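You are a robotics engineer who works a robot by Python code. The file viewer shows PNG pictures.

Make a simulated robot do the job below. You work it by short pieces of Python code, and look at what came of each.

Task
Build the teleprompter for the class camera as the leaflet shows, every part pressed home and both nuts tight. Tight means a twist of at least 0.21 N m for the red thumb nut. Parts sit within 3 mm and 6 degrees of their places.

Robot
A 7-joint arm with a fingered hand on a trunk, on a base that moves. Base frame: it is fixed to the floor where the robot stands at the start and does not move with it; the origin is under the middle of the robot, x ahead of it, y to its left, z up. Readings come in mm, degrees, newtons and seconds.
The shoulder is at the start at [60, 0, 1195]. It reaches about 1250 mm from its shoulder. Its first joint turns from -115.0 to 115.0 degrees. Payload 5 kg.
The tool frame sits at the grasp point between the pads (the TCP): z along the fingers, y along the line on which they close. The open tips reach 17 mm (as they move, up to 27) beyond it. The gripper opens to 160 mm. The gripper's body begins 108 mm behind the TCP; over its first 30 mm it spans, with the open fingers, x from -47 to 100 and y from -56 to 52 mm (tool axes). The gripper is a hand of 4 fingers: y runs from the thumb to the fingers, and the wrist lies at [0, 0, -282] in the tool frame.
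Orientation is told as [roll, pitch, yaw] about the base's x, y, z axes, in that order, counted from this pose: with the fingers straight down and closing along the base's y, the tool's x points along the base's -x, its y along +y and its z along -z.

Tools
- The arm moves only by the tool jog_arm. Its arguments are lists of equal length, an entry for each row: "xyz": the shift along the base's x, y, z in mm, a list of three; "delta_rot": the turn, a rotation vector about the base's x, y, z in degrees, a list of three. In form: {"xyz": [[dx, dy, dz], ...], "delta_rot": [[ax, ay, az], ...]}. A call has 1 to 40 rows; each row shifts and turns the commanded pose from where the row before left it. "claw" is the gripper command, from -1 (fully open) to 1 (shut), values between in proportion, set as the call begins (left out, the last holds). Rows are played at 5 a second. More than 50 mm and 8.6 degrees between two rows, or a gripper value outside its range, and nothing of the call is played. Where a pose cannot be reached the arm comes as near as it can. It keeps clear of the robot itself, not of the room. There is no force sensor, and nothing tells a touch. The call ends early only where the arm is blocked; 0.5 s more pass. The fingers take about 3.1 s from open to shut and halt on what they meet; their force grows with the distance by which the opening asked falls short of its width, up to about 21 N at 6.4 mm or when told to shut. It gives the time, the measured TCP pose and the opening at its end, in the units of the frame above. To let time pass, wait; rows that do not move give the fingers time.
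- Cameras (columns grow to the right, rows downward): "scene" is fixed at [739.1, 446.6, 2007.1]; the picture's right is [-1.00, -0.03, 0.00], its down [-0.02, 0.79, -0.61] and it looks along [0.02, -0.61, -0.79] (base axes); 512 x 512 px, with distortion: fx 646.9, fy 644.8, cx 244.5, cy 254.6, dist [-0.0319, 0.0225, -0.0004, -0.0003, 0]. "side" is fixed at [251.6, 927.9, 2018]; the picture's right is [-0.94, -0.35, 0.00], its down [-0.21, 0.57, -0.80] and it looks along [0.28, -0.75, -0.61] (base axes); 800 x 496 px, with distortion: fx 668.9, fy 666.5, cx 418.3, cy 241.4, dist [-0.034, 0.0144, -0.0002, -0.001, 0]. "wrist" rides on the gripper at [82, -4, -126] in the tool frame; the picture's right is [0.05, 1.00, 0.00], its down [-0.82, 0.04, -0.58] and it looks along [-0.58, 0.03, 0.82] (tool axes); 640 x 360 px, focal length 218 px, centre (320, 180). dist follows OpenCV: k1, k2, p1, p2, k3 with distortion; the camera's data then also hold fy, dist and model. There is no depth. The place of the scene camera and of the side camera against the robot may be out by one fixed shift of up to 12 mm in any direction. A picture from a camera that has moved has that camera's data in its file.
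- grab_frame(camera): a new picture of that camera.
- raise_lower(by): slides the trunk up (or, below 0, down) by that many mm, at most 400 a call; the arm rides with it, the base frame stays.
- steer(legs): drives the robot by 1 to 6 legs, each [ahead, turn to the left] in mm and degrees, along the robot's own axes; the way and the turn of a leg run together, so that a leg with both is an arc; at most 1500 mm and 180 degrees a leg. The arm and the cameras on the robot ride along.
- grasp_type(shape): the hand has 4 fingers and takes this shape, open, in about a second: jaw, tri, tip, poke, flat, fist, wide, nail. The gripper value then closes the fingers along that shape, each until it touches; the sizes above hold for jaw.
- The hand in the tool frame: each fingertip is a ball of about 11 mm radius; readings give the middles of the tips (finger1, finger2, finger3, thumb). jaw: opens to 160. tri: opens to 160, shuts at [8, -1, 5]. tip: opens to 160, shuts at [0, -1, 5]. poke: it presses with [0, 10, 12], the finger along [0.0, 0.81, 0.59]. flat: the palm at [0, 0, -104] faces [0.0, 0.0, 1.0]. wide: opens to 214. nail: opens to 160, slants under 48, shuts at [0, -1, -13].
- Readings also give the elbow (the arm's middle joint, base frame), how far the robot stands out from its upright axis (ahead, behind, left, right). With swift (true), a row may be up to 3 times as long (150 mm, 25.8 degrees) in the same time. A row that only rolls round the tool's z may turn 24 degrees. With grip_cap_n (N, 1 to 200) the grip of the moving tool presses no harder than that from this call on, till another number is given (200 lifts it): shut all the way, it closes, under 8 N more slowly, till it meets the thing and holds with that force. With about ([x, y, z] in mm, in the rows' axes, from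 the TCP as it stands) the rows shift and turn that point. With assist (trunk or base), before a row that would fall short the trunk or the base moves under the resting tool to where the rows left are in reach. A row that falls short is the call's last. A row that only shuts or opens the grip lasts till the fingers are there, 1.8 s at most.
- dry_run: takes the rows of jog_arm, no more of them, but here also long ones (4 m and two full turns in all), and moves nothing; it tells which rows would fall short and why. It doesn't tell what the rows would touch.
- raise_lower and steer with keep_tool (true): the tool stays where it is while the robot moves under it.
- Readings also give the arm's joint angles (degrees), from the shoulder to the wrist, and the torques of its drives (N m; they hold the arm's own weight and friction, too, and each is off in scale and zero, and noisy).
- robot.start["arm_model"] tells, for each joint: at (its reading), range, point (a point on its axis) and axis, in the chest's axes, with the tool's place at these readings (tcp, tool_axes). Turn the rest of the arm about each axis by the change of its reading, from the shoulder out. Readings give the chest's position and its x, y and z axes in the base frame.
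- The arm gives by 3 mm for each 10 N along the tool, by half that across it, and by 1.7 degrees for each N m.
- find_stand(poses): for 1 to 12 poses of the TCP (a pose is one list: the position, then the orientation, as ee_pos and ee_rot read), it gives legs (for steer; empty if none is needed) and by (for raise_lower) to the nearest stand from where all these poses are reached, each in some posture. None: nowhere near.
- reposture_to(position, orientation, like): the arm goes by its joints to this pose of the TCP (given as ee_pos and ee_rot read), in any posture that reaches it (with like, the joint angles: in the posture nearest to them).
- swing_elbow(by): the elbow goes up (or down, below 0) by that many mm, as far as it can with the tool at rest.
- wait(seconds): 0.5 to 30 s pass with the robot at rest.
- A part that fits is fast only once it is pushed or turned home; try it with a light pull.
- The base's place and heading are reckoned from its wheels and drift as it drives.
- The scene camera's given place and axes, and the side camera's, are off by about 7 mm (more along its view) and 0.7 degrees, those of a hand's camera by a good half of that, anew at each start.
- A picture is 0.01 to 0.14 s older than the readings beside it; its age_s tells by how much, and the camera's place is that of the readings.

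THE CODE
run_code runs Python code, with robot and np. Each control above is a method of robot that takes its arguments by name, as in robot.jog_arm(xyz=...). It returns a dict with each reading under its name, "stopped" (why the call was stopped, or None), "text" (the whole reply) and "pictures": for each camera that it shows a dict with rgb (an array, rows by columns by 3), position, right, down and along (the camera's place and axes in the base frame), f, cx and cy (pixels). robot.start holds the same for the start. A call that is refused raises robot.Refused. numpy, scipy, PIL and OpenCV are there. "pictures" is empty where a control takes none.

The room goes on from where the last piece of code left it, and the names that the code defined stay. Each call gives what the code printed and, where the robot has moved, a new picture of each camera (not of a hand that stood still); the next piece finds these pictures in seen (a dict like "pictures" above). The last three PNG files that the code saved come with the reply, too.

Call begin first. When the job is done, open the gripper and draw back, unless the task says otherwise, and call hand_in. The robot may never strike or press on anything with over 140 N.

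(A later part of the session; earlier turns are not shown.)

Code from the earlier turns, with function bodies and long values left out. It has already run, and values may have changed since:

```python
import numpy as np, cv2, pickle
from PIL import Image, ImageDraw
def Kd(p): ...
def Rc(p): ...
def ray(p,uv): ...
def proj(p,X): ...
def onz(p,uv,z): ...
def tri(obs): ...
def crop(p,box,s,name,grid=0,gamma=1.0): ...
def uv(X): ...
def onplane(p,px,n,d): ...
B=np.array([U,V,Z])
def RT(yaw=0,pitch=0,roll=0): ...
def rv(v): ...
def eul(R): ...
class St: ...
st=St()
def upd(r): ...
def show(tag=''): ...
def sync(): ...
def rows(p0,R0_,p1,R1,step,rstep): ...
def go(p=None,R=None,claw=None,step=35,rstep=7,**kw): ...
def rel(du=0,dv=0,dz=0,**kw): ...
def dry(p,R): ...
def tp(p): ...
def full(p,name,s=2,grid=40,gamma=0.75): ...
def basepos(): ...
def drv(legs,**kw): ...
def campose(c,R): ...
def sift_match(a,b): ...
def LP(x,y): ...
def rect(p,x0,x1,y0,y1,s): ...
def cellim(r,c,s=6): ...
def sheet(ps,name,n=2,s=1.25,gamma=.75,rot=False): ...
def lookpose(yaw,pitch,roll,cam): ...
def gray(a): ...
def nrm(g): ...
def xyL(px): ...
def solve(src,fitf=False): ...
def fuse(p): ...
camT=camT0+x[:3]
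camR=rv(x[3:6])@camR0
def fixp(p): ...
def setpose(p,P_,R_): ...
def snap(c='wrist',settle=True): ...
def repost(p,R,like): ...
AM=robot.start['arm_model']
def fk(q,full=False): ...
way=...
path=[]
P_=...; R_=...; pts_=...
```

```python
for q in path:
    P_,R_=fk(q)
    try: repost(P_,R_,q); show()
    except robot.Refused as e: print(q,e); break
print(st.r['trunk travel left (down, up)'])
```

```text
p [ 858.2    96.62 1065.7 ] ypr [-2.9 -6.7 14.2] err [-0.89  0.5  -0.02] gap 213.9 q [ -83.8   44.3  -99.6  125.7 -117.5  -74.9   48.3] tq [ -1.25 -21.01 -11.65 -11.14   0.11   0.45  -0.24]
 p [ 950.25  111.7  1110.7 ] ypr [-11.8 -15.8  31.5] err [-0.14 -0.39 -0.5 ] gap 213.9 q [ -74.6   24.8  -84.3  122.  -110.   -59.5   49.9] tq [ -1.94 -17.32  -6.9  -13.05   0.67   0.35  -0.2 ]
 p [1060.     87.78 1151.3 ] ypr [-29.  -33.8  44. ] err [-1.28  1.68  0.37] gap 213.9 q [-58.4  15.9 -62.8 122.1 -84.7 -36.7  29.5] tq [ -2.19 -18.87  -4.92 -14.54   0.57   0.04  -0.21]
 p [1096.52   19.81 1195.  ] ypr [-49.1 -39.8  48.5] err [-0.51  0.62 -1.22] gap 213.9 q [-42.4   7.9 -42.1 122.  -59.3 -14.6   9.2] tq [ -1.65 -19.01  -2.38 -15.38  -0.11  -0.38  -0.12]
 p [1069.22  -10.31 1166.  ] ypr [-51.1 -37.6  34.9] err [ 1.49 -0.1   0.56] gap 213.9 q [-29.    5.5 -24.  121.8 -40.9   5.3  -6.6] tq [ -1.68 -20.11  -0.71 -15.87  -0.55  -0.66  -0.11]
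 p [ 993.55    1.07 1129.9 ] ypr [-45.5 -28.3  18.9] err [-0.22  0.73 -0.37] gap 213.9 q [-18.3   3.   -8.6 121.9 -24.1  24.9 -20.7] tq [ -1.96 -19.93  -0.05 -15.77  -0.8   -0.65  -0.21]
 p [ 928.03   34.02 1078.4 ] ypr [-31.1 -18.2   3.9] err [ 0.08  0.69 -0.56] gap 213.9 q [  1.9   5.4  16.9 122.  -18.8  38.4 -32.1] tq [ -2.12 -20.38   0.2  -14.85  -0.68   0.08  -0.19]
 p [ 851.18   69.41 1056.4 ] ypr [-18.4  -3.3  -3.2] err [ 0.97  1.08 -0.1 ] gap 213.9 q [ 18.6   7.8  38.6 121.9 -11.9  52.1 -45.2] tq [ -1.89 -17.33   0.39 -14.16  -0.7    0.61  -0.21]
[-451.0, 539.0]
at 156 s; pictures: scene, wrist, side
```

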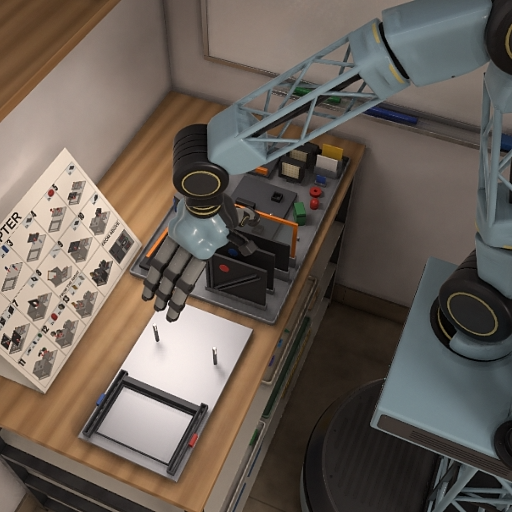

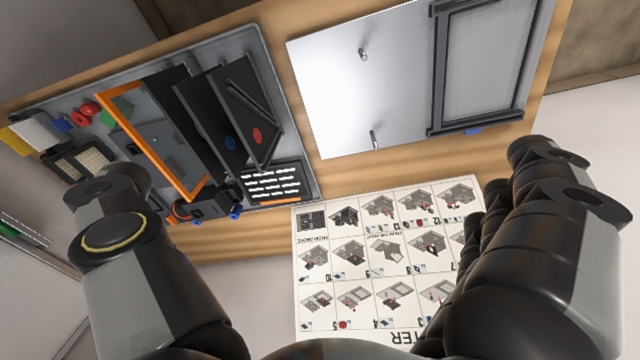

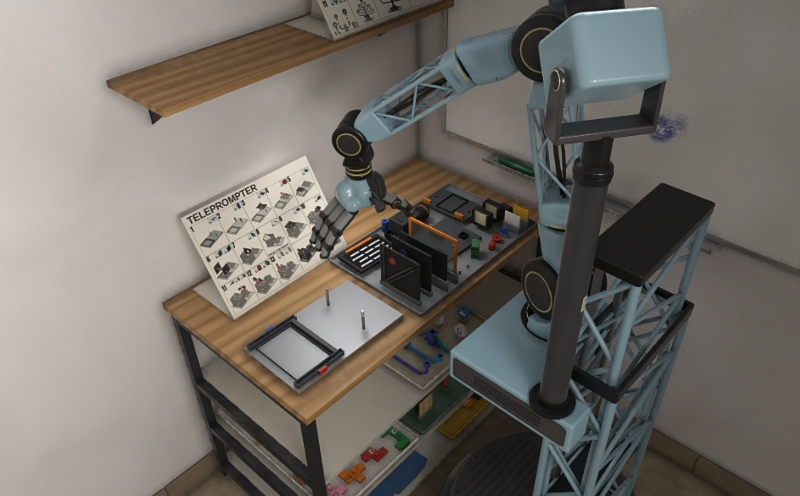

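```python
go([760,250,1230],RT(-68,-20)); show()
def grip(c,n=1,**kw):
    r=upd(robot.jog_arm(xyz=[[0,0,0]]*n,delta_rot=[[0,0,0]]*n,claw=float(c),**kw)); return r
HS={}; ims=[]; ws=[]
for sh in('jaw','tri','tip','nail'):
    upd(robot.grasp_type(shape=sh)); row=[]
    for c in(-1,0,0.4,0.6,0.8,1):
        grip(c); upd(robot.wait(seconds=0.5)); HS[sh,c]=(st.gap,st.tips.copy()); print(sh,c,st.gap,st.tips.tolist())
        if c in(0,0.6,1):
            s=snap('scene'); px=proj(s,st.p)[0].astype(int); row.append(np.array(crop(s,(px[0]-90,px[1]-130,px[0]+90,px[1]+50),2.2,None,0,0.6)))
            ws.append(snap(settle=False))
    ims.append(np.vstack(row))
Image.fromarray(np.hstack(ims)).save('a.png'); sheet(ws,'b.png',3,0.8)
```

```text
p [ 758.37  249.99 1230.4 ] ypr [-68.1 -20.2   0. ] err [-1.63 -0.01  0.4 ] gap 213.9 q [ -2.4   4.5  49.2 104.4 -20.9  83.4  33.8] tq [ -1.2  -16.04   0.67 -15.65  -1.09   1.07  -0.16]
jaw -1 158.8 [[29.7, 91.1, 6.3], [0.0, 91.3, 6.6], [-30.0, 90.7, 5.4], [-0.2, -93.2, 3.9]]
jaw 0 80.5 [[30.5, 50.3, 6.2], [0.9, 50.4, 6.4], [-30.4, 49.7, 6.7], [0.4, -52.9, 4.0]]
jaw 0.4 48.5 [[30.5, 34.8, 6.9], [0.1, 34.5, 5.7], [-30.7, 35.5, 6.0], [0.3, -36.9, 3.7]]
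jaw 0.6 31.4 [[30.2, 26.9, 6.8], [-0.3, 27.0, 6.4], [-30.2, 27.8, 7.0], [-0.3, -28.2, 4.1]]
jaw 0.8 15.7 [[29.5, 17.6, 5.9], [-0.2, 17.3, 6.3], [-29.3, 18.3, 5.7], [-0.3, -21.8, 4.5]]
jaw 1 0.1 [[29.4, -3.1, 2.4], [0.1, 10.7, 6.5], [-30.0, -3.4, 2.4], [0.0, -6.3, 1.4]]
tri -1 159.5 [[30.1, 91.2, 5.8], [0.0, 91.5, 6.0], [-30.6, 123.4, -14.9], [0.2, -93.1, 4.4]]
tri 0 80.0 [[29.9, 50.3, 5.9], [-0.6, 50.3, 5.8], [-30.0, 124.1, -14.3], [-0.5, -53.4, 4.1]]
tri 0.4 47.6 [[29.8, 34.5, 6.1], [-0.3, 33.9, 7.9], [-29.8, 122.7, -13.2], [-0.3, -36.5, 4.5]]
tri 0.6 31.2 [[30.0, 26.6, 6.7], [0.3, 26.5, 6.7], [-30.1, 124.4, -15.8], [-0.1, -29.1, 3.1]]
tri 0.8 15.7 [[29.6, 18.7, 6.2], [-0.2, 19.2, 6.5], [-29.9, 124.3, -14.6], [0.0, -20.1, 4.1]]
tri 1 0.0 [[30.0, -4.1, 1.7], [0.0, 11.3, 7.1], [-30.4, 110.5, -4.5], [-0.3, -6.5, 3.8]]
tip -1 160.1 [[30.2, 125.8, -15.4], [-0.4, 89.3, 7.0], [-30.3, 126.0, -14.8], [-1.1, -93.0, 4.5]]
tip 0 80.0 [[30.6, 124.2, -15.5], [-0.3, 49.7, 6.1], [-30.3, 126.0, -14.8], [-0.5, -53.2, 4.5]]
tip 0.4 47.6 [[30.0, 123.4, -13.1], [-0.4, 34.0, 6.5], [-30.2, 125.1, -15.0], [0.2, -37.3, 4.7]]
tip 0.6 31.1 [[29.6, 123.1, -12.7], [-0.2, 26.1, 7.5], [-30.2, 124.8, -13.9], [-0.5, -27.7, 4.7]]
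tip 0.8 15.0 [[30.7, 124.1, -14.8], [0.1, 17.7, 6.4], [-29.5, 122.1, -12.5], [-1.2, -21.4, 4.0]]
tip 1 0.3 [[29.2, 107.3, -1.5], [0.0, 6.5, 6.1], [-29.6, 108.9, -2.8], [-0.3, -9.4, 3.2]]
nail -1 159.8 [[29.7, 123.9, -14.7], [0.6, 89.7, 6.1], [-30.2, 122.9, -14.2], [0.1, -92.3, 4.5]]
nail 0 79.9 [[29.7, 122.5, -14.0], [0.5, 50.3, 5.7], [-30.4, 121.3, -12.6], [0.2, -52.8, 4.0]]
nail 0.4 48.2 [[29.8, 122.6, -12.5], [0.2, 34.2, -11.3], [-30.2, 122.0, -13.1], [-0.1, -35.9, -14.0]]
nail 0.6 31.4 [[29.8, 123.6, -13.5], [0.3, 25.9, -11.2], [-30.7, 121.7, -11.6], [0.2, -28.0, -13.9]]
nail 0.8 15.8 [[30.2, 122.1, -12.3], [0.1, 17.8, -12.0], [-30.0, 124.6, -14.7], [-0.2, -20.9, -13.4]]
nail 1 0.0 [[30.5, 109.8, -2.7], [0.2, 6.5, -13.3], [-30.0, 111.0, -3.9], [0.1, -11.3, -14.5]]
at 212 s; pictures: scene, wrist, side, a.png, b.png
```

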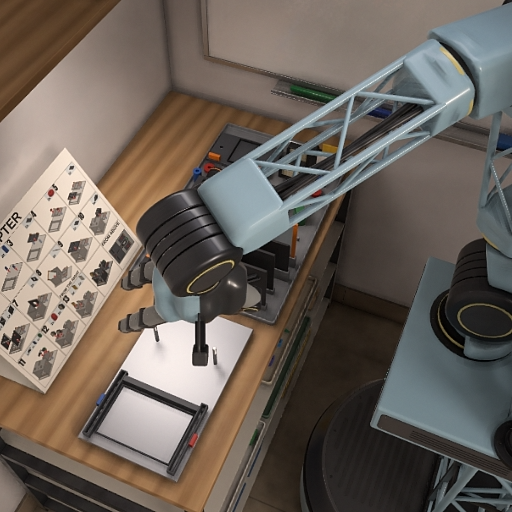

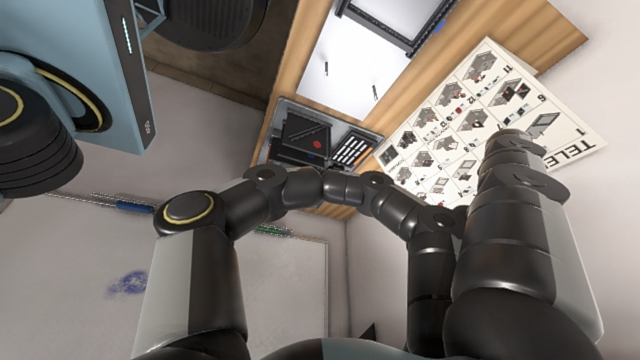

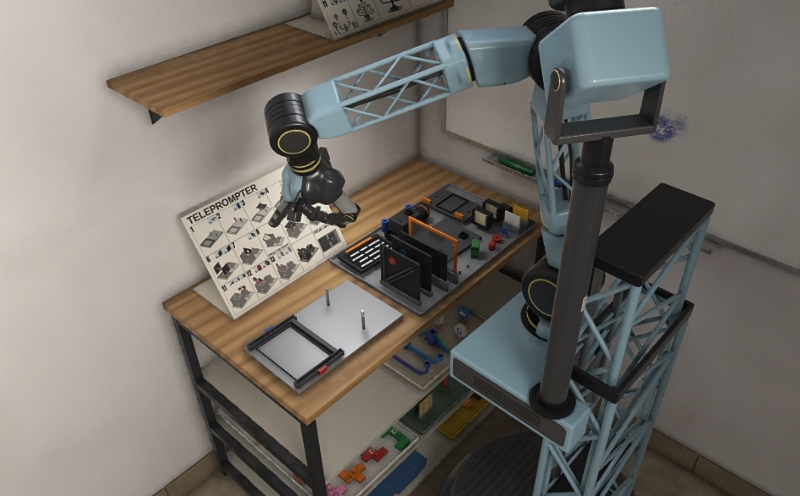

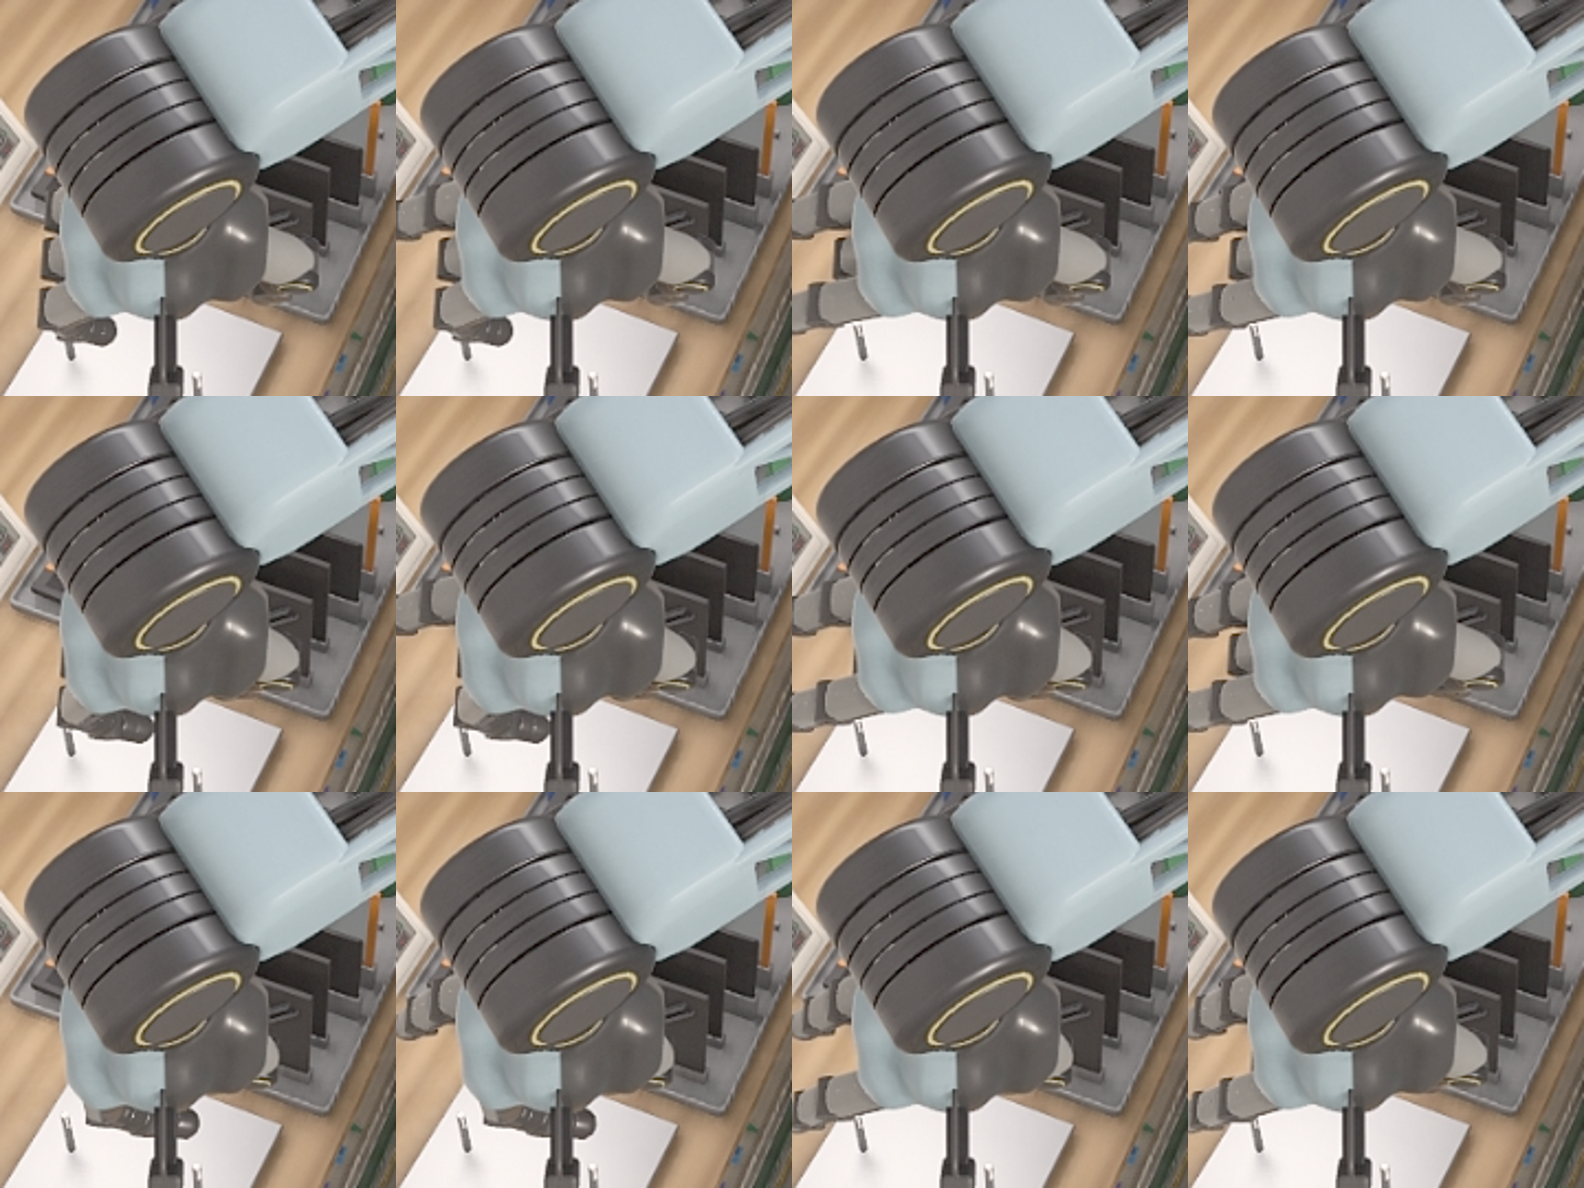

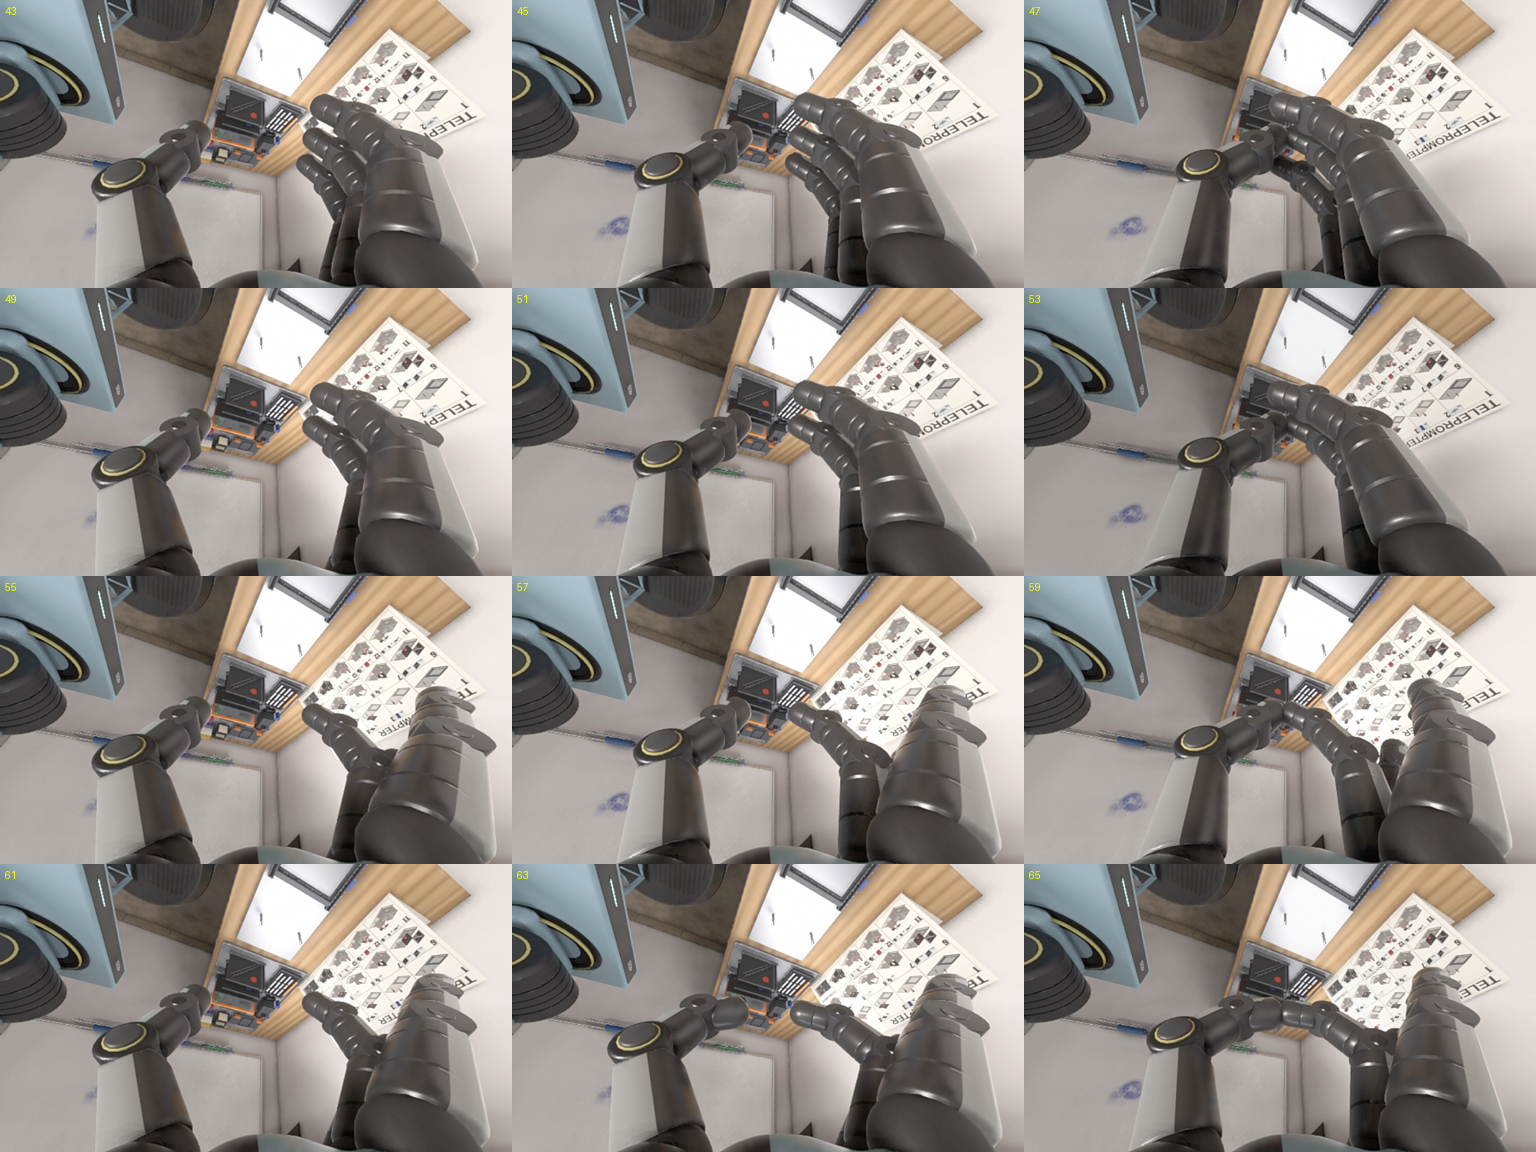

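```python
upd(robot.grasp_type(shape='wide')); go([850,150,1080],RT(0))
lib3=r'''
from PIL import ImageFont
try: FT=ImageFont.load_default(13)
except: FT=None
def sample(p,X,interp=cv2.INTER_CUBIC):
    sh=X.shape[:2]
    if 'dist' in p:
        m=proj(p,X.reshape(-1,3)).reshape(*sh,2).astype(np.float32); mx,my=m[...,0].copy(),m[...,1].copy()
    else:
        Y=(X-p['position'])@Rc(p).T; zz=np.where(Y[...,2]>1,Y[...,2],1e-6)
        mx=np.clip(Y[...,0]/zz*p['f']+p['cx'],-100,2000).astype(np.float32); my=np.clip(Y[...,1]/zz*p['f']+p['cy'],-100,2000).astype(np.float32)
    return cv2.remap(p['rgb'],mx,my,interp)
def gam(a,g): return (255*(np.clip(a,0,255)/255.)**g).astype(np.uint8)
def autog(a,g):
    if g=='auto':
        lo,hi=np.percentile(a,[0.5,97]); return gam((a.astype(float)-lo)*255/(hi-lo+1e-6),0.75)
    return gam(a,g)
def planeview(ps,ax,val,a0,a1,b0,b1,s,grid=10,g=0.65,wires=()):
    # ax 'z': a=u (up), b=v (left).  ax 'u': a=z, b=v.  ax 'v': a=z, b=u (left = larger u)
    if isinstance(ps,dict): ps=[ps]
    A=a1-(np.arange(int((a1-a0)*s))+.5)/s; Bv=b1-(np.arange(int((b1-b0)*s))+.5)/s
    X=np.zeros((len(A),len(Bv),3)); ia,ib,ic={'z':(0,1,2),'u':(2,1,0),'v':(2,0,1)}[ax]
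    X[...,ia]=A[:,None]; X[...,ib]=Bv[None,:]; X[...,ic]=val
    im=Image.fromarray(autog(np.mean([sample(p,X) for p in ps],0),g)); d=ImageDraw.Draw(im)
    for wv in wires:
        W=np.array(wv,float); o=ps[0]['position']; W=o+(W-o)*((val-o[ic])/(W[:,ic]-o[ic]))[:,None]
        d.line([((b1-x[ib])*s,(a1-x[ia])*s) for x in W],fill=(0,255,255))
    if grid:
        for b in np.arange(np.ceil(b0/grid)*grid,b1,grid):
            x=(b1-b)*s; d.line([(x,0),(x,6)],fill=(0,255,0))
            if grid*s>34 or round(b/grid)%2==0: d.text((x-12,6),'%d'%b,fill=(0,255,0),font=FT)
            for a in np.arange(np.ceil(a0/grid)*grid,a1,grid):
                y=(a1-a)*s; d.point([(x,y),(x+1,y),(x-1,y),(x,y+1),(x,y-1)],fill=(0,255,0))
        for a in np.arange(np.ceil(a0/grid)*grid,a1,grid):
            y=(a1-a)*s; d.line([(0,y),(6,y)],fill=(0,255,0)); d.text((8,y-7),'%d'%a,fill=(0,255,0),font=FT)
    d.text((im.width-110,im.height-16),'%s %s=%.1f'%(','.join(str(p['id']) for p in ps),ax,val),fill=(255,255,0),font=FT)
    return im
def top(ps,z,u0,u1,v0,v1,s,**k): return planeview(ps,'z',z,u0,u1,v0,v1,s,**k)
def tile(ims,name,n=2):
    w=max(i.width for i in ims)+3; h=max(i.height for i in ims)+3; m=(len(ims)+n-1)//n
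    o=Image.new('RGB',(w*min(n,len(ims)),h*m))
    for k,i in enumerate(ims): o.paste(i,(k%n*w,k//n*h))
    o.save(name)
def height(ps,px,z0=770,z1=990,r=6,step=0.5):
    # point on the ray of ps[0] through px where level patches agree best
    g=np.arange(-r,r+.01,r/8.); G=np.stack(np.meshgrid(g,g,indexing='ij')+[np.zeros((len(g),len(g)))],-1) if isinstance(np.meshgrid(g,g),list) else np.stack(list(np.meshgrid(g,g,indexing='ij'))+[np.zeros((len(g),len(g)))],-1)
    zs=np.arange(z0,z1,step); Xs=np.array([onz(ps[0],px,z) for z in zs]); XX=(Xs[:,None,None,:]+G[None]).reshape(len(zs),-1,3)
    pa=[sample(p,XX).astype(float).reshape(len(zs),-1) for p in ps]
    pa=[(a-a.mean(1,keepdims=True))/(a.std(1,keepdims=True)+1) for a in pa]
    sc=np.mean([(pa[0]*a).mean(1) for a in pa[1:]],0); k=sc.argmax(); return Xs[k],round(sc[k],2)
'''
open('lib3.py','w').write(lib3); exec(lib3)
I_=st.pics
def sp(i,x,y): 
    return ((x%800)/1.25-.1,(y%450)/1.25-.1)
for nm,ids,xy in [('plate FR',(23,24),(1129,57)),('plate BR',(23,22,24,29),(1137,228)),('stud F top',(23,22),(1221,100)),('stud B top',(29,23),(1343,603)),('red dot',(23,24),(1372,76)),
 ('nut1',(26,25,24),(344,68)),('nut2',(27,28,26),(1168,229)),('sp1',(27,28,26),(1198,244)),('sp2',(27,28,26),(1275,246)),('tally',(26,25),(378,58)),('lidpin',(26,27,28,25),(438,138)),('plat hole',(27,26,28),(1108,132)),('plat hole2',(27,26,28),(1115,231)),
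 ('tablet',(28,29,27),(455,653)),('cam shoe',(27,28,26),(1245,213)),('glass',(26,25),(566,233)),('batt',(26,25,24),(427,80)),('lid corner',(26,27,28),(366,104)),('tray corner',(29,28,24),(1217,695))]:
    print(nm,*height([I_[i] for i in ids],sp(0,*xy),r=8))
```

```text
plate FR [783.9   17.06 793.5 ] 0.89
plate BR [998.56  16.04 794.5 ] 0.92
stud F top [822.85 124.4  800.  ] 0.64
stud B top [958.42 107.12 880.  ] 0.37
red dot [789.84 291.95 807.5 ] 0.95
nut1 [ 793.37 -420.11  796.5 ] 0.93
nut2 [1076.54 -388.37  797.  ] 0.95
sp1 [1089.88 -343.65  821.  ] 0.92
sp2 [1087.96 -234.46  822.5 ] 0.92
tally [ 781.29 -379.07  800.5 ] 0.91
lidpin [ 867.92 -298.24  800.5 ] 0.77
plat hole [ 944.52 -469.92  800.5 ] 0.86
plat hole2 [1081.63 -465.16  801.  ] 0.89
tablet [1029.55 -113.16  811.  ] 0.71
cam shoe [1036.36 -286.74  849.  ] 0.66
glass [ 973.53 -122.63  854.  ] 0.68
batt [ 802.46 -321.4   824.5 ] 0.9
lid corner [ 832.14 -395.23  781.5 ] 0.81
tray corner [1099.35  -15.31  795.  ] 0.85
at 216 s; pictures: scene, wrist, side
```

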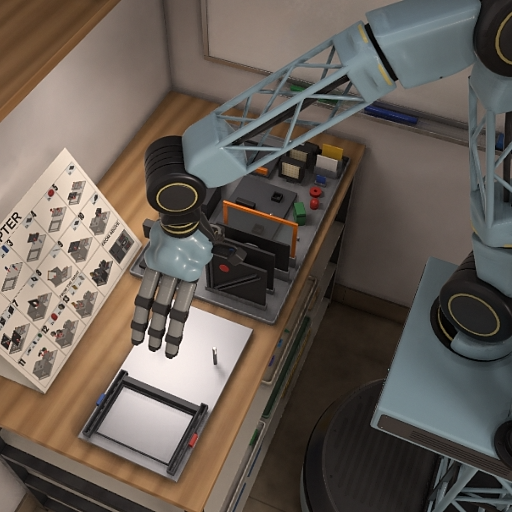

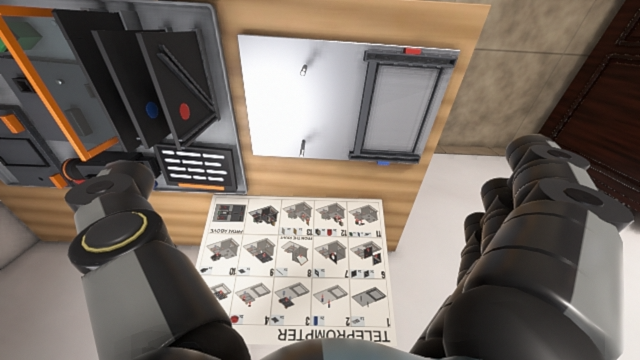

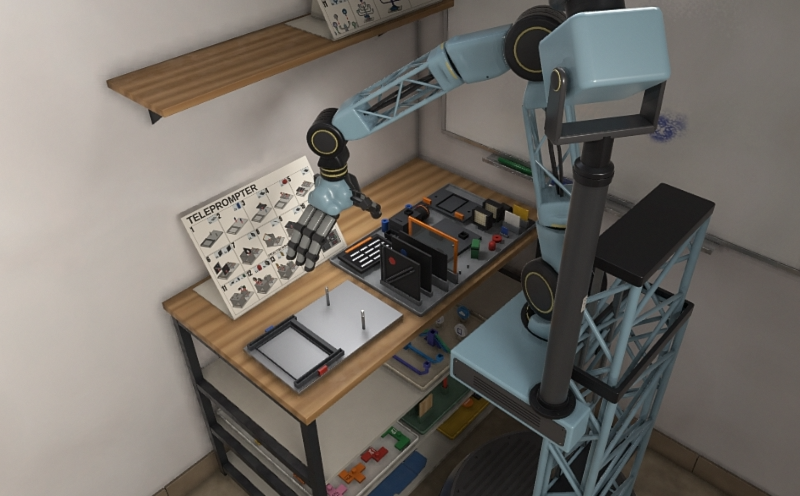

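```python
PV=[]
for cam,R in [((760,130,1035),RT(0,5)),((890,130,1035),RT(0,5)),((900,290,1010),RT(0,5)),((770,290,1010),RT(0,5)),((700,230,1015),RT(0,0)),((890,380,1015),RT(-90,5)),((890,240,1025),RT(-90,5)),((1020,210,1040),RT(-180,5)),((900,210,1040),RT(-180,5))]:
    go(campose(cam,R),R); PV.append(snap()); show()
sheet(PV,'a.png',3,0.8)
tile([top(PV[i],794,770,1020,0,400,2,grid=20,g=1) for i in(0,1,2,3,5,7)],'b.png')
```

```text
p [831.29 134.39 904.  ] ypr [-0.1  4.8 -0.2] err [-0.65 -1.27  0.18] gap 213.6 q [ 10.3  26.3  37.9 124.7 -21.7  40.7 -48.1] tq [ -1.65 -26.3    4.02 -10.08  -0.39   0.67  -0.25]
 p [962.97 136.8  902.7 ] ypr [-0.1  5.1 -0.3] err [ 1.04  1.14 -1.12] gap 213.6 q [  8.5  36.6  34.6 106.1 -23.9  50.1 -52.6] tq [ -1.56 -34.19   5.49 -12.1   -0.39   0.64  -0.19]
 p [972.4  294.73 878.1 ] ypr [ 0.1  5.1 -0.1] err [ 0.46 -0.93 -0.72] gap 213.6 q [ -7.1  44.3  32.7  94.8 -24.9  53.2 -41.6] tq [ -1.65 -39.08   6.49 -11.98  -0.23   0.6   -0.25]
 p [842.4  293.76 877.5 ] ypr [-0.1  5.2 -0.2] err [ 0.46 -1.9  -1.32] gap 213.6 q [ -8.2  35.6  35.  112.7 -24.2  43.8 -33.5] tq [ -1.18 -32.05   5.65 -10.48  -0.29   0.74  -0.25]
 p [781.8  234.98 891.8 ] ypr [-0.1  0.1  0. ] err [-1.3  -0.68  1.21] gap 213.6 q [ -5.7  25.2  34.7 127.5 -25.5  33.9 -31.2] tq [ -1.61 -26.08   4.09 -10.03  -0.42   0.57  -0.19]
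 p [894.86 307.51 883.9 ] ypr [-89.9   4.9  -0. ] err [-0.8  -0.55  0.08] gap 213.6 q [-23.6  32.1  12.3 110.   -4.2  35.8  36.6] tq [ -1.51 -34.56   1.59 -11.97  -0.44   0.3   -0.37]
 p [895.12 169.13 893.3 ] ypr [-89.9   4.9  -0. ] err [-0.54  1.07 -0.52] gap 213.6 q [-10.2  26.3  13.2 119.2  -2.3  33.2  23.1] tq [ -2.1  -29.46   1.05 -11.36  -0.42   0.48  -0.21]
 p [947.9  204.26 909.6 ] ypr [-179.7    4.6   -0.1] err [-0.16 -0.07  0.78] gap 213.6 q [-37.1  29.2 -14.6 111.4   9.   36.2 106.6] tq [ -1.56 -32.52  -2.66 -11.4   -0.62   0.32  -0.31]
 p [827.16 204.12 909.1 ] ypr [-179.8    4.7   -0.1] err [-0.9  -0.21  0.28] gap 213.6 q [-45.4  20.5 -16.3 127.    7.   29.2 113.3] tq [ -1.46 -25.91  -2.18 -11.04  -0.51   0.55  -0.31]
at 235 s; pictures: scene, wrist, side, a.png, b.png
```

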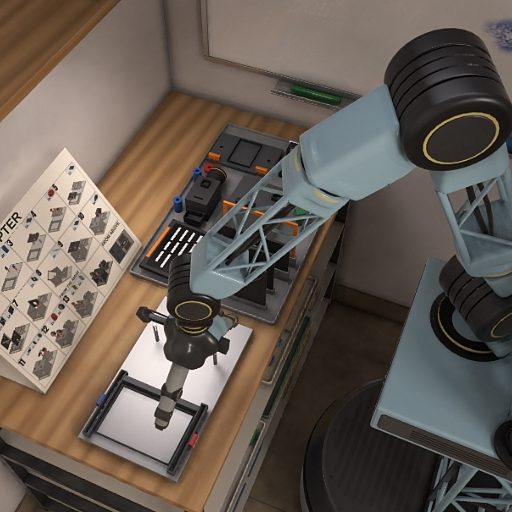

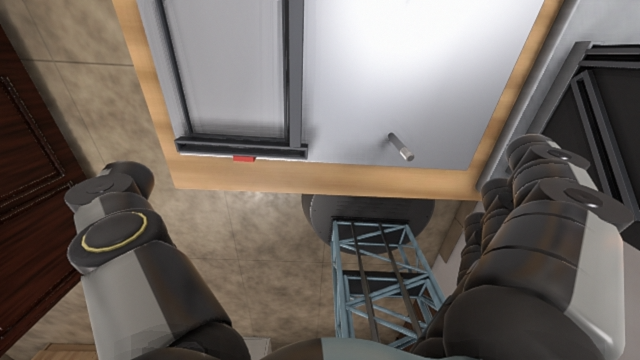

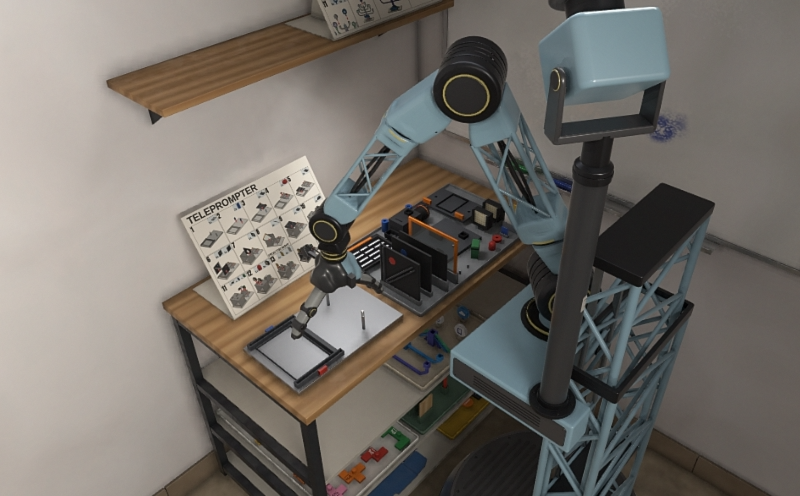

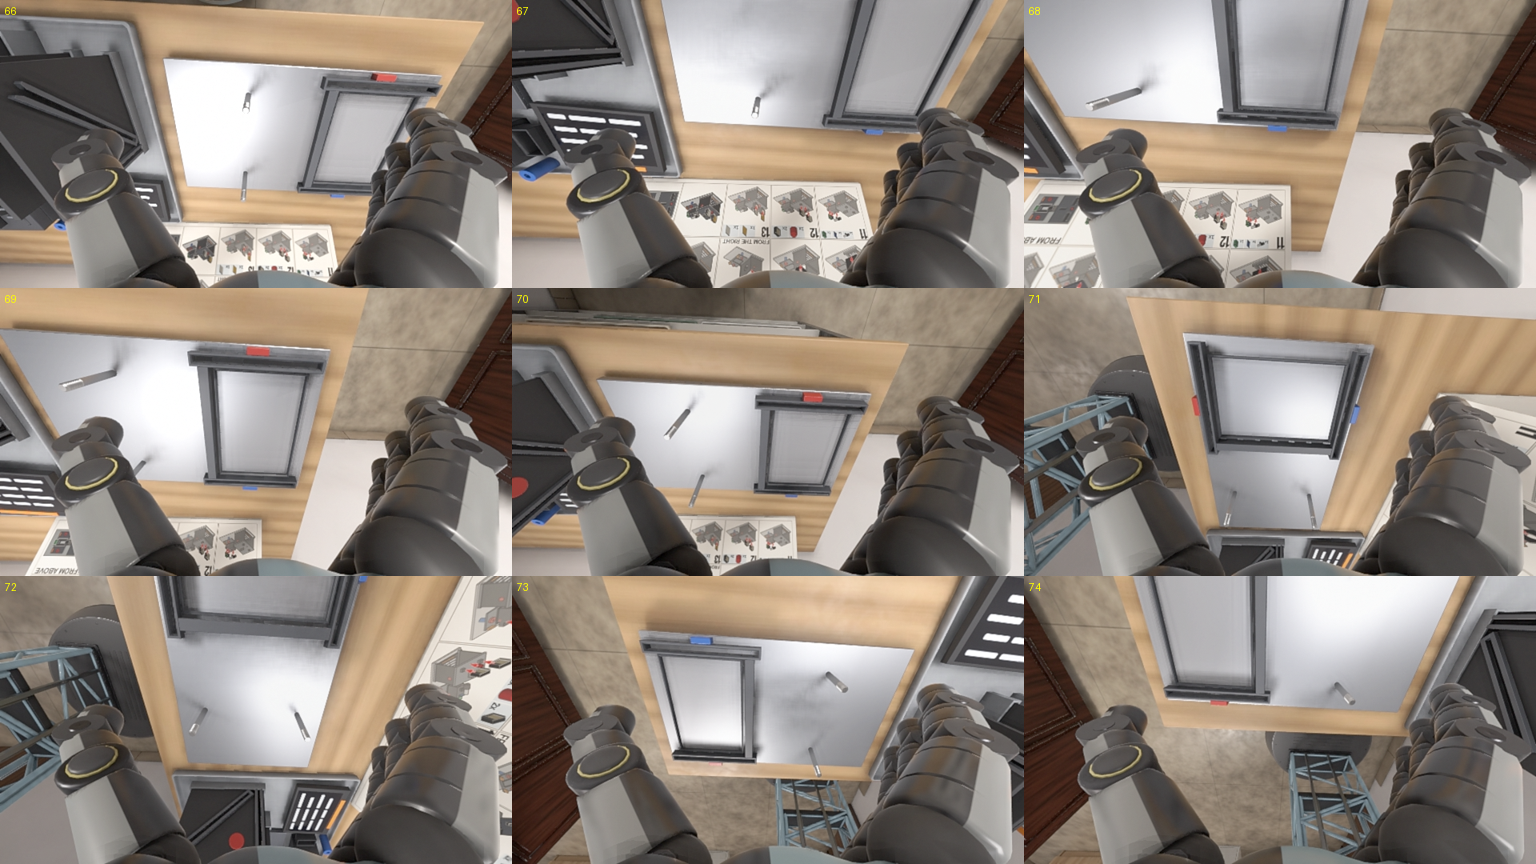

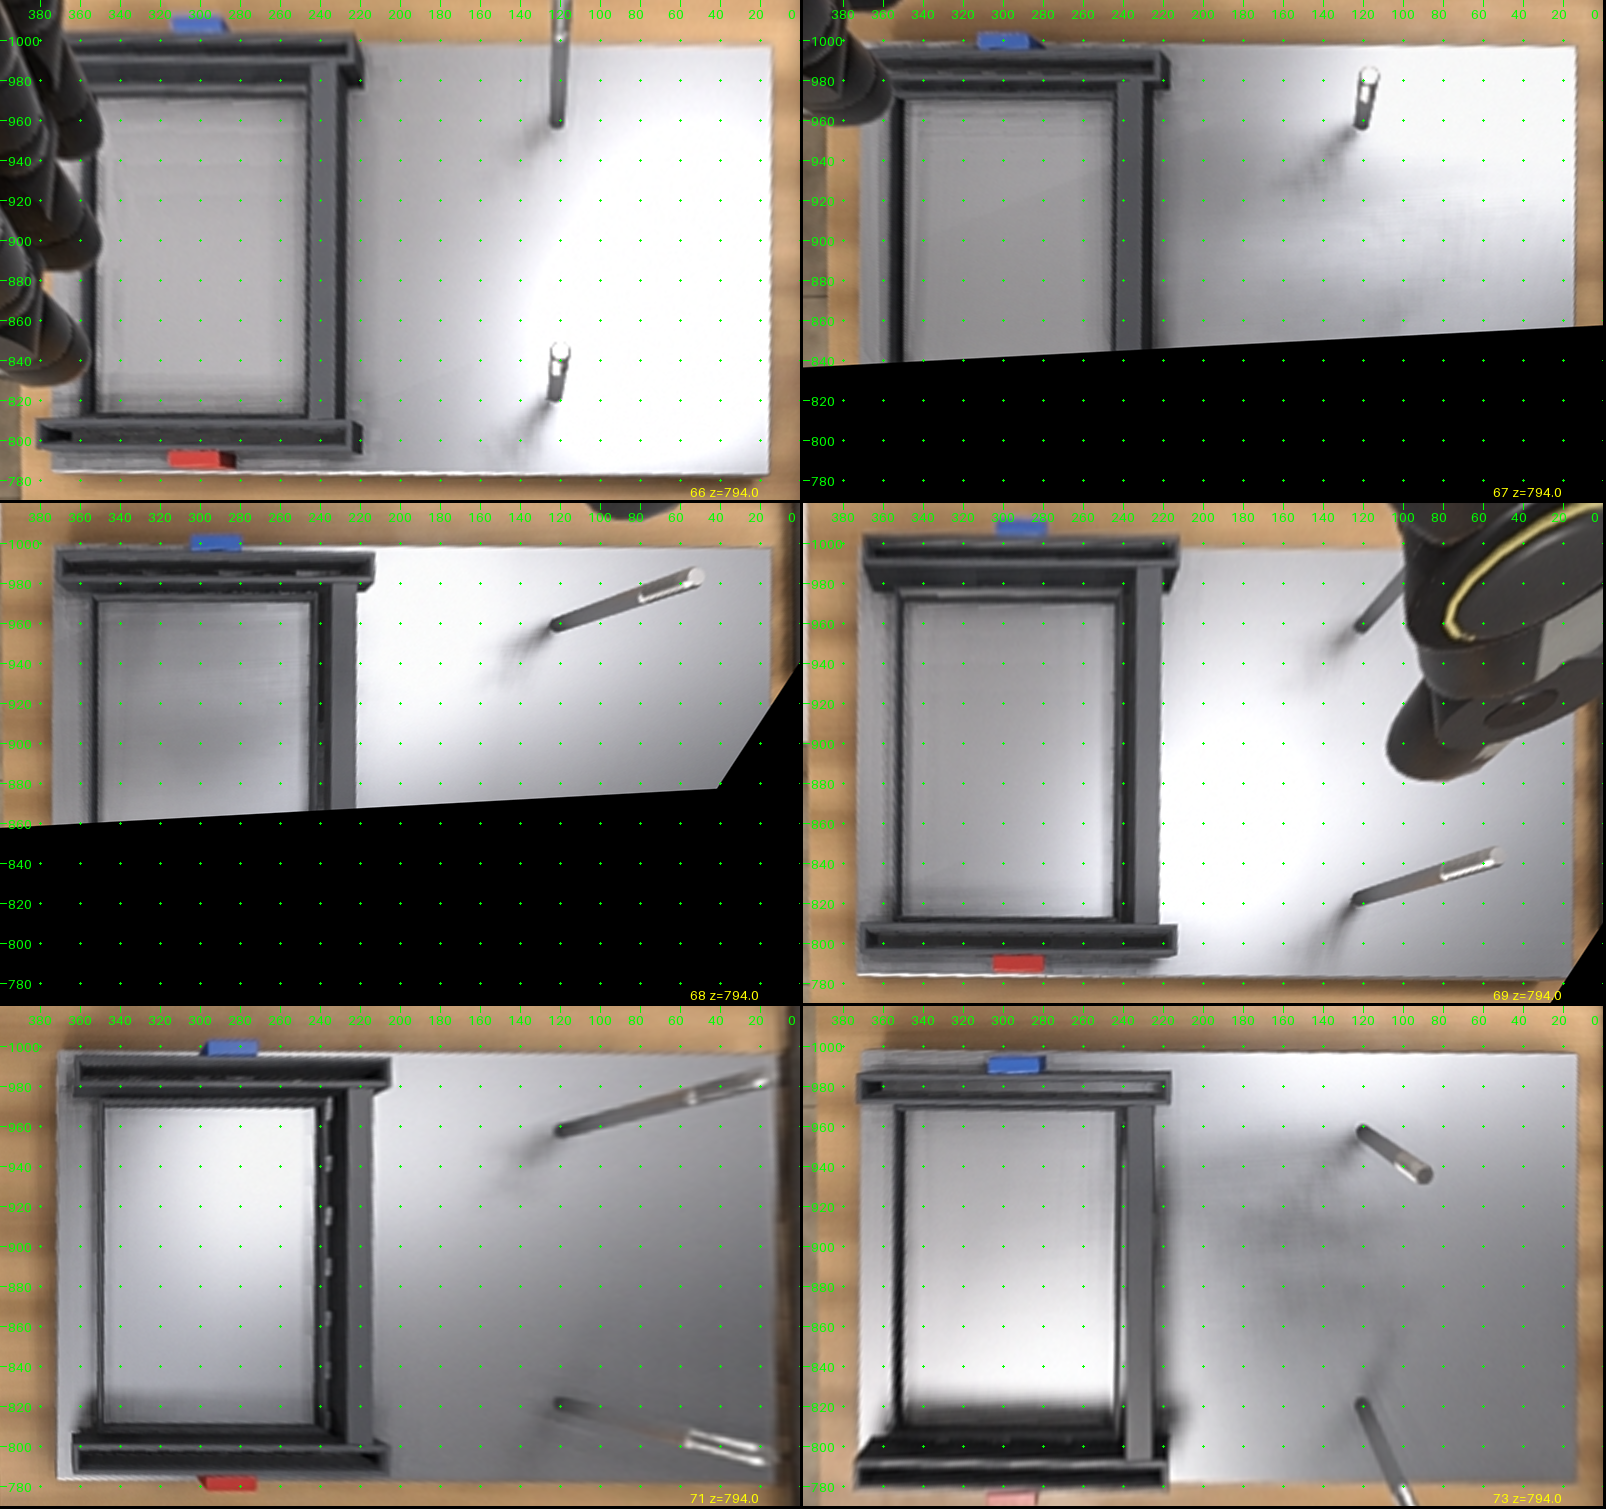

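```python
lib4=r'''
from scipy.ndimage import map_coordinates
def bx(x0,x1,y0,y1,z0,z1,e='all',R=None,t=None): return dict(k='b',lo=np.array([x0,y0,z0],float),hi=np.array([x1,y1,z1],float),e=e,R=np.eye(3) if R is None else R,t=np.zeros(3) if t is None else np.array(t,float))
def cy(x,y,r,z0,z1,e='all',R=None,t=None): return dict(k='c',c=np.array([x,y],float),r=r,z0=z0,z1=z1,e=e,R=np.eye(3) if R is None else R,t=np.zeros(3) if t is None else np.array(t,float))
def place(sol,t,R):
    return [dict(s,R=R@s['R'],t=R@s['t']+np.array(t,float)) for s in sol]
def yawR(a): return rv([0,0,a])
def samples(sol,o,ns=None,ds=4.):
    P=[];T=[];N=[];k=0
    def cnt(L):
        nonlocal k
        n=int(np.clip(L/ds,2,24)) if ns is None else ns[k]; k+=1; N.append(n); return n
    for s in sol:
        e=s['e']
        if not e: continue
        pp=[];tt=[]
        if s['k']=='b':
            lo,hi=s['lo'],s['hi']
            for a in range(3):
                b,c=[(1,2),(0,2),(0,1)][a]
                for i in(0,1):
                    for j in(0,1):
                        kind='v' if a==2 else ('t' if j else 'b')
                        if e!='all' and kind not in e: continue
                        L=hi[a]-lo[a]; n=cnt(L); X=np.zeros((n,3)); X[:,a]=lo[a]+L*(np.arange(n)+.7)/(n+.4); X[:,b]=(lo,hi)[i][b]; X[:,c]=(lo,hi)[j][c]
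                        pp.append(X); tt.append(np.tile(np.eye(3)[a],(n,1)))
        else:
            ol=s['R'].T@(o-s['t']); d=ol[:2]-s['c']; D_=np.linalg.norm(d); a0=np.arctan2(d[1],d[0])
            for kind,z in(('b',s['z0']),('t',s['z1'])):
                if e!='all' and kind not in e: continue
                n=cnt(max(40,12*s['r'])); a=np.arange(n)*2*np.pi/n
                pp.append(np.c_[s['c'][0]+s['r']*np.cos(a),s['c'][1]+s['r']*np.sin(a),np.full(n,z)]); tt.append(np.c_[-np.sin(a),np.cos(a),0*a])
            if e=='all' or 'v' in e:
                for sg in(-1,1):
                    a=a0+sg*np.arccos(min(.999,s['r']/max(D_,1e-6))); n=cnt(s['z1']-s['z0']); z=s['z0']+(s['z1']-s['z0'])*(np.arange(n)+.7)/(n+.4)
                    pp.append(np.c_[np.full(n,s['c'][0]+s['r']*np.cos(a)),np.full(n,s['c'][1]+s['r']*np.sin(a)),z]); tt.append(np.tile([0,0,1.],(n,1)))
        P.append(np.vstack(pp)@s['R'].T+s['t']); T.append(np.vstack(tt)@s['R'].T)
    return np.vstack(P),np.vstack(T),N
def hidden(sol,P,o,eps=0.25):
    h=np.zeros(len(P),bool)
    for s in sol:
        if s.get('ghost'): continue
        p=(P-s['t'])@s['R']; d=(s['R'].T@(o-s['t']))-p; d=np.where(abs(d)<1e-9,1e-9,d)
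        if s['k']=='b':
            if (s['hi']-s['lo']).min()<=2*eps: continue
            t1=(s['lo']+eps-p)/d; t2=(s['hi']-eps-p)/d; a=np.minimum(t1,t2).max(1); b=np.maximum(t1,t2).min(1)
        else:
            if s['z1']-s['z0']<=2*eps: continue
            t1=(s['z0']+eps-p[:,2])/d[:,2]; t2=(s['z1']-eps-p[:,2])/d[:,2]; q=p[:,:2]-s['c']; A=(d[:,:2]**2).sum(1); Bq=(q*d[:,:2]).sum(1); C=(q**2).sum(1)-(s['r']-eps)**2
            disc=Bq**2-A*C; sq=np.sqrt(np.maximum(disc,0)); a=np.maximum(np.minimum(t1,t2),(-Bq-sq)/A); b=np.where(disc>0,np.minimum(np.maximum(t1,t2),(-Bq+sq)/A),-1)
        h|=(a<b)&(b>0)&(a<1)
    return h
def pj(p,X):
    if 'dist' in p: return proj(p,X)
    Y=(X-p['position'])@np.array([p['right'],p['down'],p['along']]).T; z=np.where(Y[:,2:]>1,Y[:,2:],1e-3)
    return Y[:,:2]/z*p['f']+[p['cx'],p['cy']]
def handmask(p):
    if 'mask' in p: return p['mask']
    h,w=p['rgb'].shape[:2]; m=np.zeros((h,w),np.uint8)
    if p['cam']=='wrist' and 'tips' in p:
        def ball(X,r):
            Y=camR@(np.array(X,float)-camT); c=Y[:2]/Y[2]*p['f']+[320,180]; rr=r/Y[2]*p['f']*np.linalg.norm(Y)/Y[2]
            cv2.circle(m,(int(c[0]),int(c[1])),int(rr+1),1,-1)
        for i,t in enumerate(p['tips']):
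            sg=-1 if i==3 else 1; base=np.array([t[0],-42 if i==3 else 38,-112.]); d=t-base; L=np.linalg.norm(d)
            bulge=np.sqrt(max(0,74**2-(L/2)**2))*0.75; nn=np.array([0,d[2],-d[1]])/L*sg
            for s_ in np.linspace(0,1,30): ball(base+d*s_+nn*bulge*(1-abs(2*s_-1)**1.5),(12 if s_>.85 else 15))
        m[335:]=1
    p['mask']=m; return m
def fimg(p):
    if 'fi' not in p: p['fi']=cv2.GaussianBlur((255*(p['rgb']/255.)**0.7).astype(np.float32),(0,0),0.5)
    return p['fi']
def visible(p,sol,occ=(),ns=None,ds=4.):
    P,T,N=samples(sol,p['position'],ns,ds); x=pj(p,P); h,w=p['rgb'].shape[:2]
    ok=(x[:,0]>4)&(x[:,0]<w-5)&(x[:,1]>4)&(x[:,1]<h-5)&~hidden(list(sol)+list(occ),P,p['position'])
    xi=np.clip(x,0,[w-1,h-1]).astype(int); ok&=handmask(p)[xi[:,1],xi[:,0]]==0
    return P,T,N,x,ok
def match(p,sol,R,occ=(),gmin=2.5):
    P,T,N,x,ok=visible(p,sol,occ); t=pj(p,P+T*0.5)-x; L=np.linalg.norm(t,axis=1); ok&=L>0.08; t/=L[:,None]+1e-9; n=np.c_[-t[:,1],t[:,0]]
    idx=np.where(ok)[0]
    if not len(idx): return N,idx,np.zeros((0,2)),np.zeros((0,2)),np.zeros(0)
    s=np.arange(-R-.5,R+.51,.25); Q=x[idx,None,None,:]+n[idx,None,None,:]*s[None,:,None,None]+t[idx,None,None,:]*np.array([-1,0,1.])[None,None,:,None]
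    im=fimg(p); pr=cv2.remap(im,Q[...,0].reshape(len(idx),-1).astype(np.float32),Q[...,1].reshape(len(idx),-1).astype(np.float32),cv2.INTER_CUBIC).reshape(len(idx),len(s),3,3).mean(2)
    g=np.linalg.norm(pr[:,2:]-pr[:,:-2],axis=2)*2/1.73; ss=s[1:-1]
    pk=(g[:,1:-1]>=g[:,:-2])&(g[:,1:-1]>g[:,2:]); sc=np.sqrt(g[:,1:-1])*pk*np.exp(-.5*(ss[1:-1]/(0.7*R))**2); k=sc.argmax(1)+1; ar=np.arange(len(idx))
    g0,g1,g2=g[ar,k-1],g[ar,k],g[ar,k+1]; off=ss[k]+.25*.5*(g0-g2)/np.minimum(g0-2*g1+g2,-1e-6)
    good=(sc.max(1)>0)&(g1>gmin); idx=idx[good]
    return N,idx,x[idx]+n[idx]*off[good,None],n[idx],np.clip(g1[good]/20,0.15,1)**.5
def fit(model,par,free,ps,Rs=(4,3,2,1.5,1.2),occ=(),prior=5.,pose=0.0,verbose=True,gmin=2.5,he=False):
    # model(par,p)->solids in table frame.  pose>0: also let each picture's pose move (sd mm)
    par=dict(par); free=free.split() if isinstance(free,str) else list(free); x0=np.array([par[k] for k in free],float); nf=len(free); nc=len(ps) if pose else 0
    pri=np.array([prior.get(k,5.) if isinstance(prior,dict) else prior for k in free],float)
    x=np.r_[x0,np.zeros(6*nc+(6 if he else 0))]; sd=np.r_[pri,np.tile([pose]*3+[pose*.12]*3,nc),([.6,.6,.6,.06,.06,.06] if he else [])]; xp=x.copy()
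    def cam(i,x):
        p=ps[i]
        if not pose: return p
        fimg(p); handmask(p); c=x[nf+6*i:nf+6*i+6]; q=dict(p); h=x[-6:] if he else np.zeros(6)
        if 'P' not in p:
            q['position']=p['position']+c[:3]; q['right'],q['down'],q['along']=Rc(p)@rv(c[3:]).T; return q
        R_=rv(c[3:])@p['R']; q['P']=p['P']+c[:3]; q['R']=R_; q['position']=q['P']+R_@(camT+h[:3]); q['right'],q['down'],q['along']=rv(h[3:])@camR@R_.T; return q
    def sol(x,p): return model(dict(par,**dict(zip(free,x[:nf]))),p)
    for R in Rs:
        M=[match(cam(i,x),sol(x,ps[i]),R,occ(ps[i]) if callable(occ) else occ,gmin) for i in range(len(ps))]
        def res(i,x):
            N,idx,tg,n,w=M[i]; q=cam(i,x); P,_,_=samples(sol(x,ps[i]),q['position'],N); return ((pj(q,P[idx])-tg)*n).sum(1)
        r=[];J=[];W=[]
        for i in range(len(ps)):
            if not len(M[i][1]): continue
            r0=res(i,x); Ji=np.zeros((len(r0),len(x)))
            for j in list(range(nf))+(list(range(nf+6*i,nf+6*i+6)) if pose else [])+(list(range(len(x)-6,len(x))) if he else []):
                d=x.copy(); d[j]+=.02; Ji[:,j]=(res(i,d)-r0)/.02
            r.append(r0);J.append(Ji);W.append(M[i][4])
        r=np.concatenate(r);J=np.vstack(J);W=np.concatenate(W); dx=np.zeros(len(x))
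        for it in range(8):
            e=r+J@dx; w=W/0.5/np.sqrt(1+(e/(0.22*R))**2)**(2 if it>2 else 1)
            H=(J*w[:,None]).T@(J*w[:,None])+np.diag(1/sd**2); dx=-np.linalg.solve(H,(J*w[:,None]).T@(r*w)+(x-xp)/sd**2)
        x=x+dx
    e=r+J@dx; cov=np.sqrt(np.diag(np.linalg.inv(H))); par.update(zip(free,map(float,x[:nf])))
    if verbose: print('fit n=%d med|e|=%.2f in=%.2f:'%(len(e),np.median(abs(e)),np.mean(abs(e)<.4)),', '.join('%s %.2f(%.2f)'%(k,par[k],c) for k,c in zip(free,cov)))
    fit.x=x; fit.cams=[cam(i,x) for i in range(len(ps))]; fit.cov=cov
    return par
def over(p,sol,box=None,s=4,g=0.65,occ=(),size=760,pad=12,pts=True,rot=False):
    P,T,N,x,ok=visible(p,sol,occ,None,2.); h,w=p['rgb'].shape[:2]
    if box is None:
        y=x[ok] if ok.any() else np.array([[w/2,h/2]]); box=[int(max(0,y[:,0].min()-pad)),int(max(0,y[:,1].min()-pad)),int(min(w,y[:,0].max()+pad)),int(min(h,y[:,1].max()+pad))]
    s=size/max(box[2]-box[0],box[3]-box[1]); a=p['rgb'][box[1]:box[3],box[0]:box[2]]
    im=Image.fromarray(autog(a,g)); im=im.resize((round(im.width*s),round(im.height*s)),Image.BICUBIC); d=ImageDraw.Draw(im)
    if pts:
        for q in (x[ok]-box[:2]+.5)*s: d.rectangle([q[0]-1,q[1]-1,q[0],q[1]],fill=(0,255,0))
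    if rot: im=im.rotate(180); d=ImageDraw.Draw(im)
    d.text((3,3),'%d %s'%(p['id'],list(box)),fill=(255,255,0),font=FT); return im
'''
open('lib4.py','w').write(lib4); exec(lib4)
tile([top(PV[3],808,780,830,200,380,8,g='auto'),top(PV[7],808,955,1005,200,380,8,g='auto'),top(PV[2],808,955,1005,200,380,8,g='auto')],'a.png',1)
tile([top(PV[6],808,780,1005,200,260,5,g='auto'),top(PV[5],808,780,1005,320,380,5,g='auto'),top(PV[3],808,780,1005,200,260,5,g='auto'),top(PV[7],808,780,1005,200,260,5,g='auto'),top(PV[3],808,780,1005,320,380,5,g='auto')],'b.png',5)
m=[]
for p in (PV[0],ws[1],ws[7],ws[10]):
    a=p['rgb'].copy(); a[handmask(p)>0,0]=160; m.append(Image.fromarray(a))
tile(m,'c.png')
```

```text
at 235 s; pictures: a.png, b.png, c.png
```

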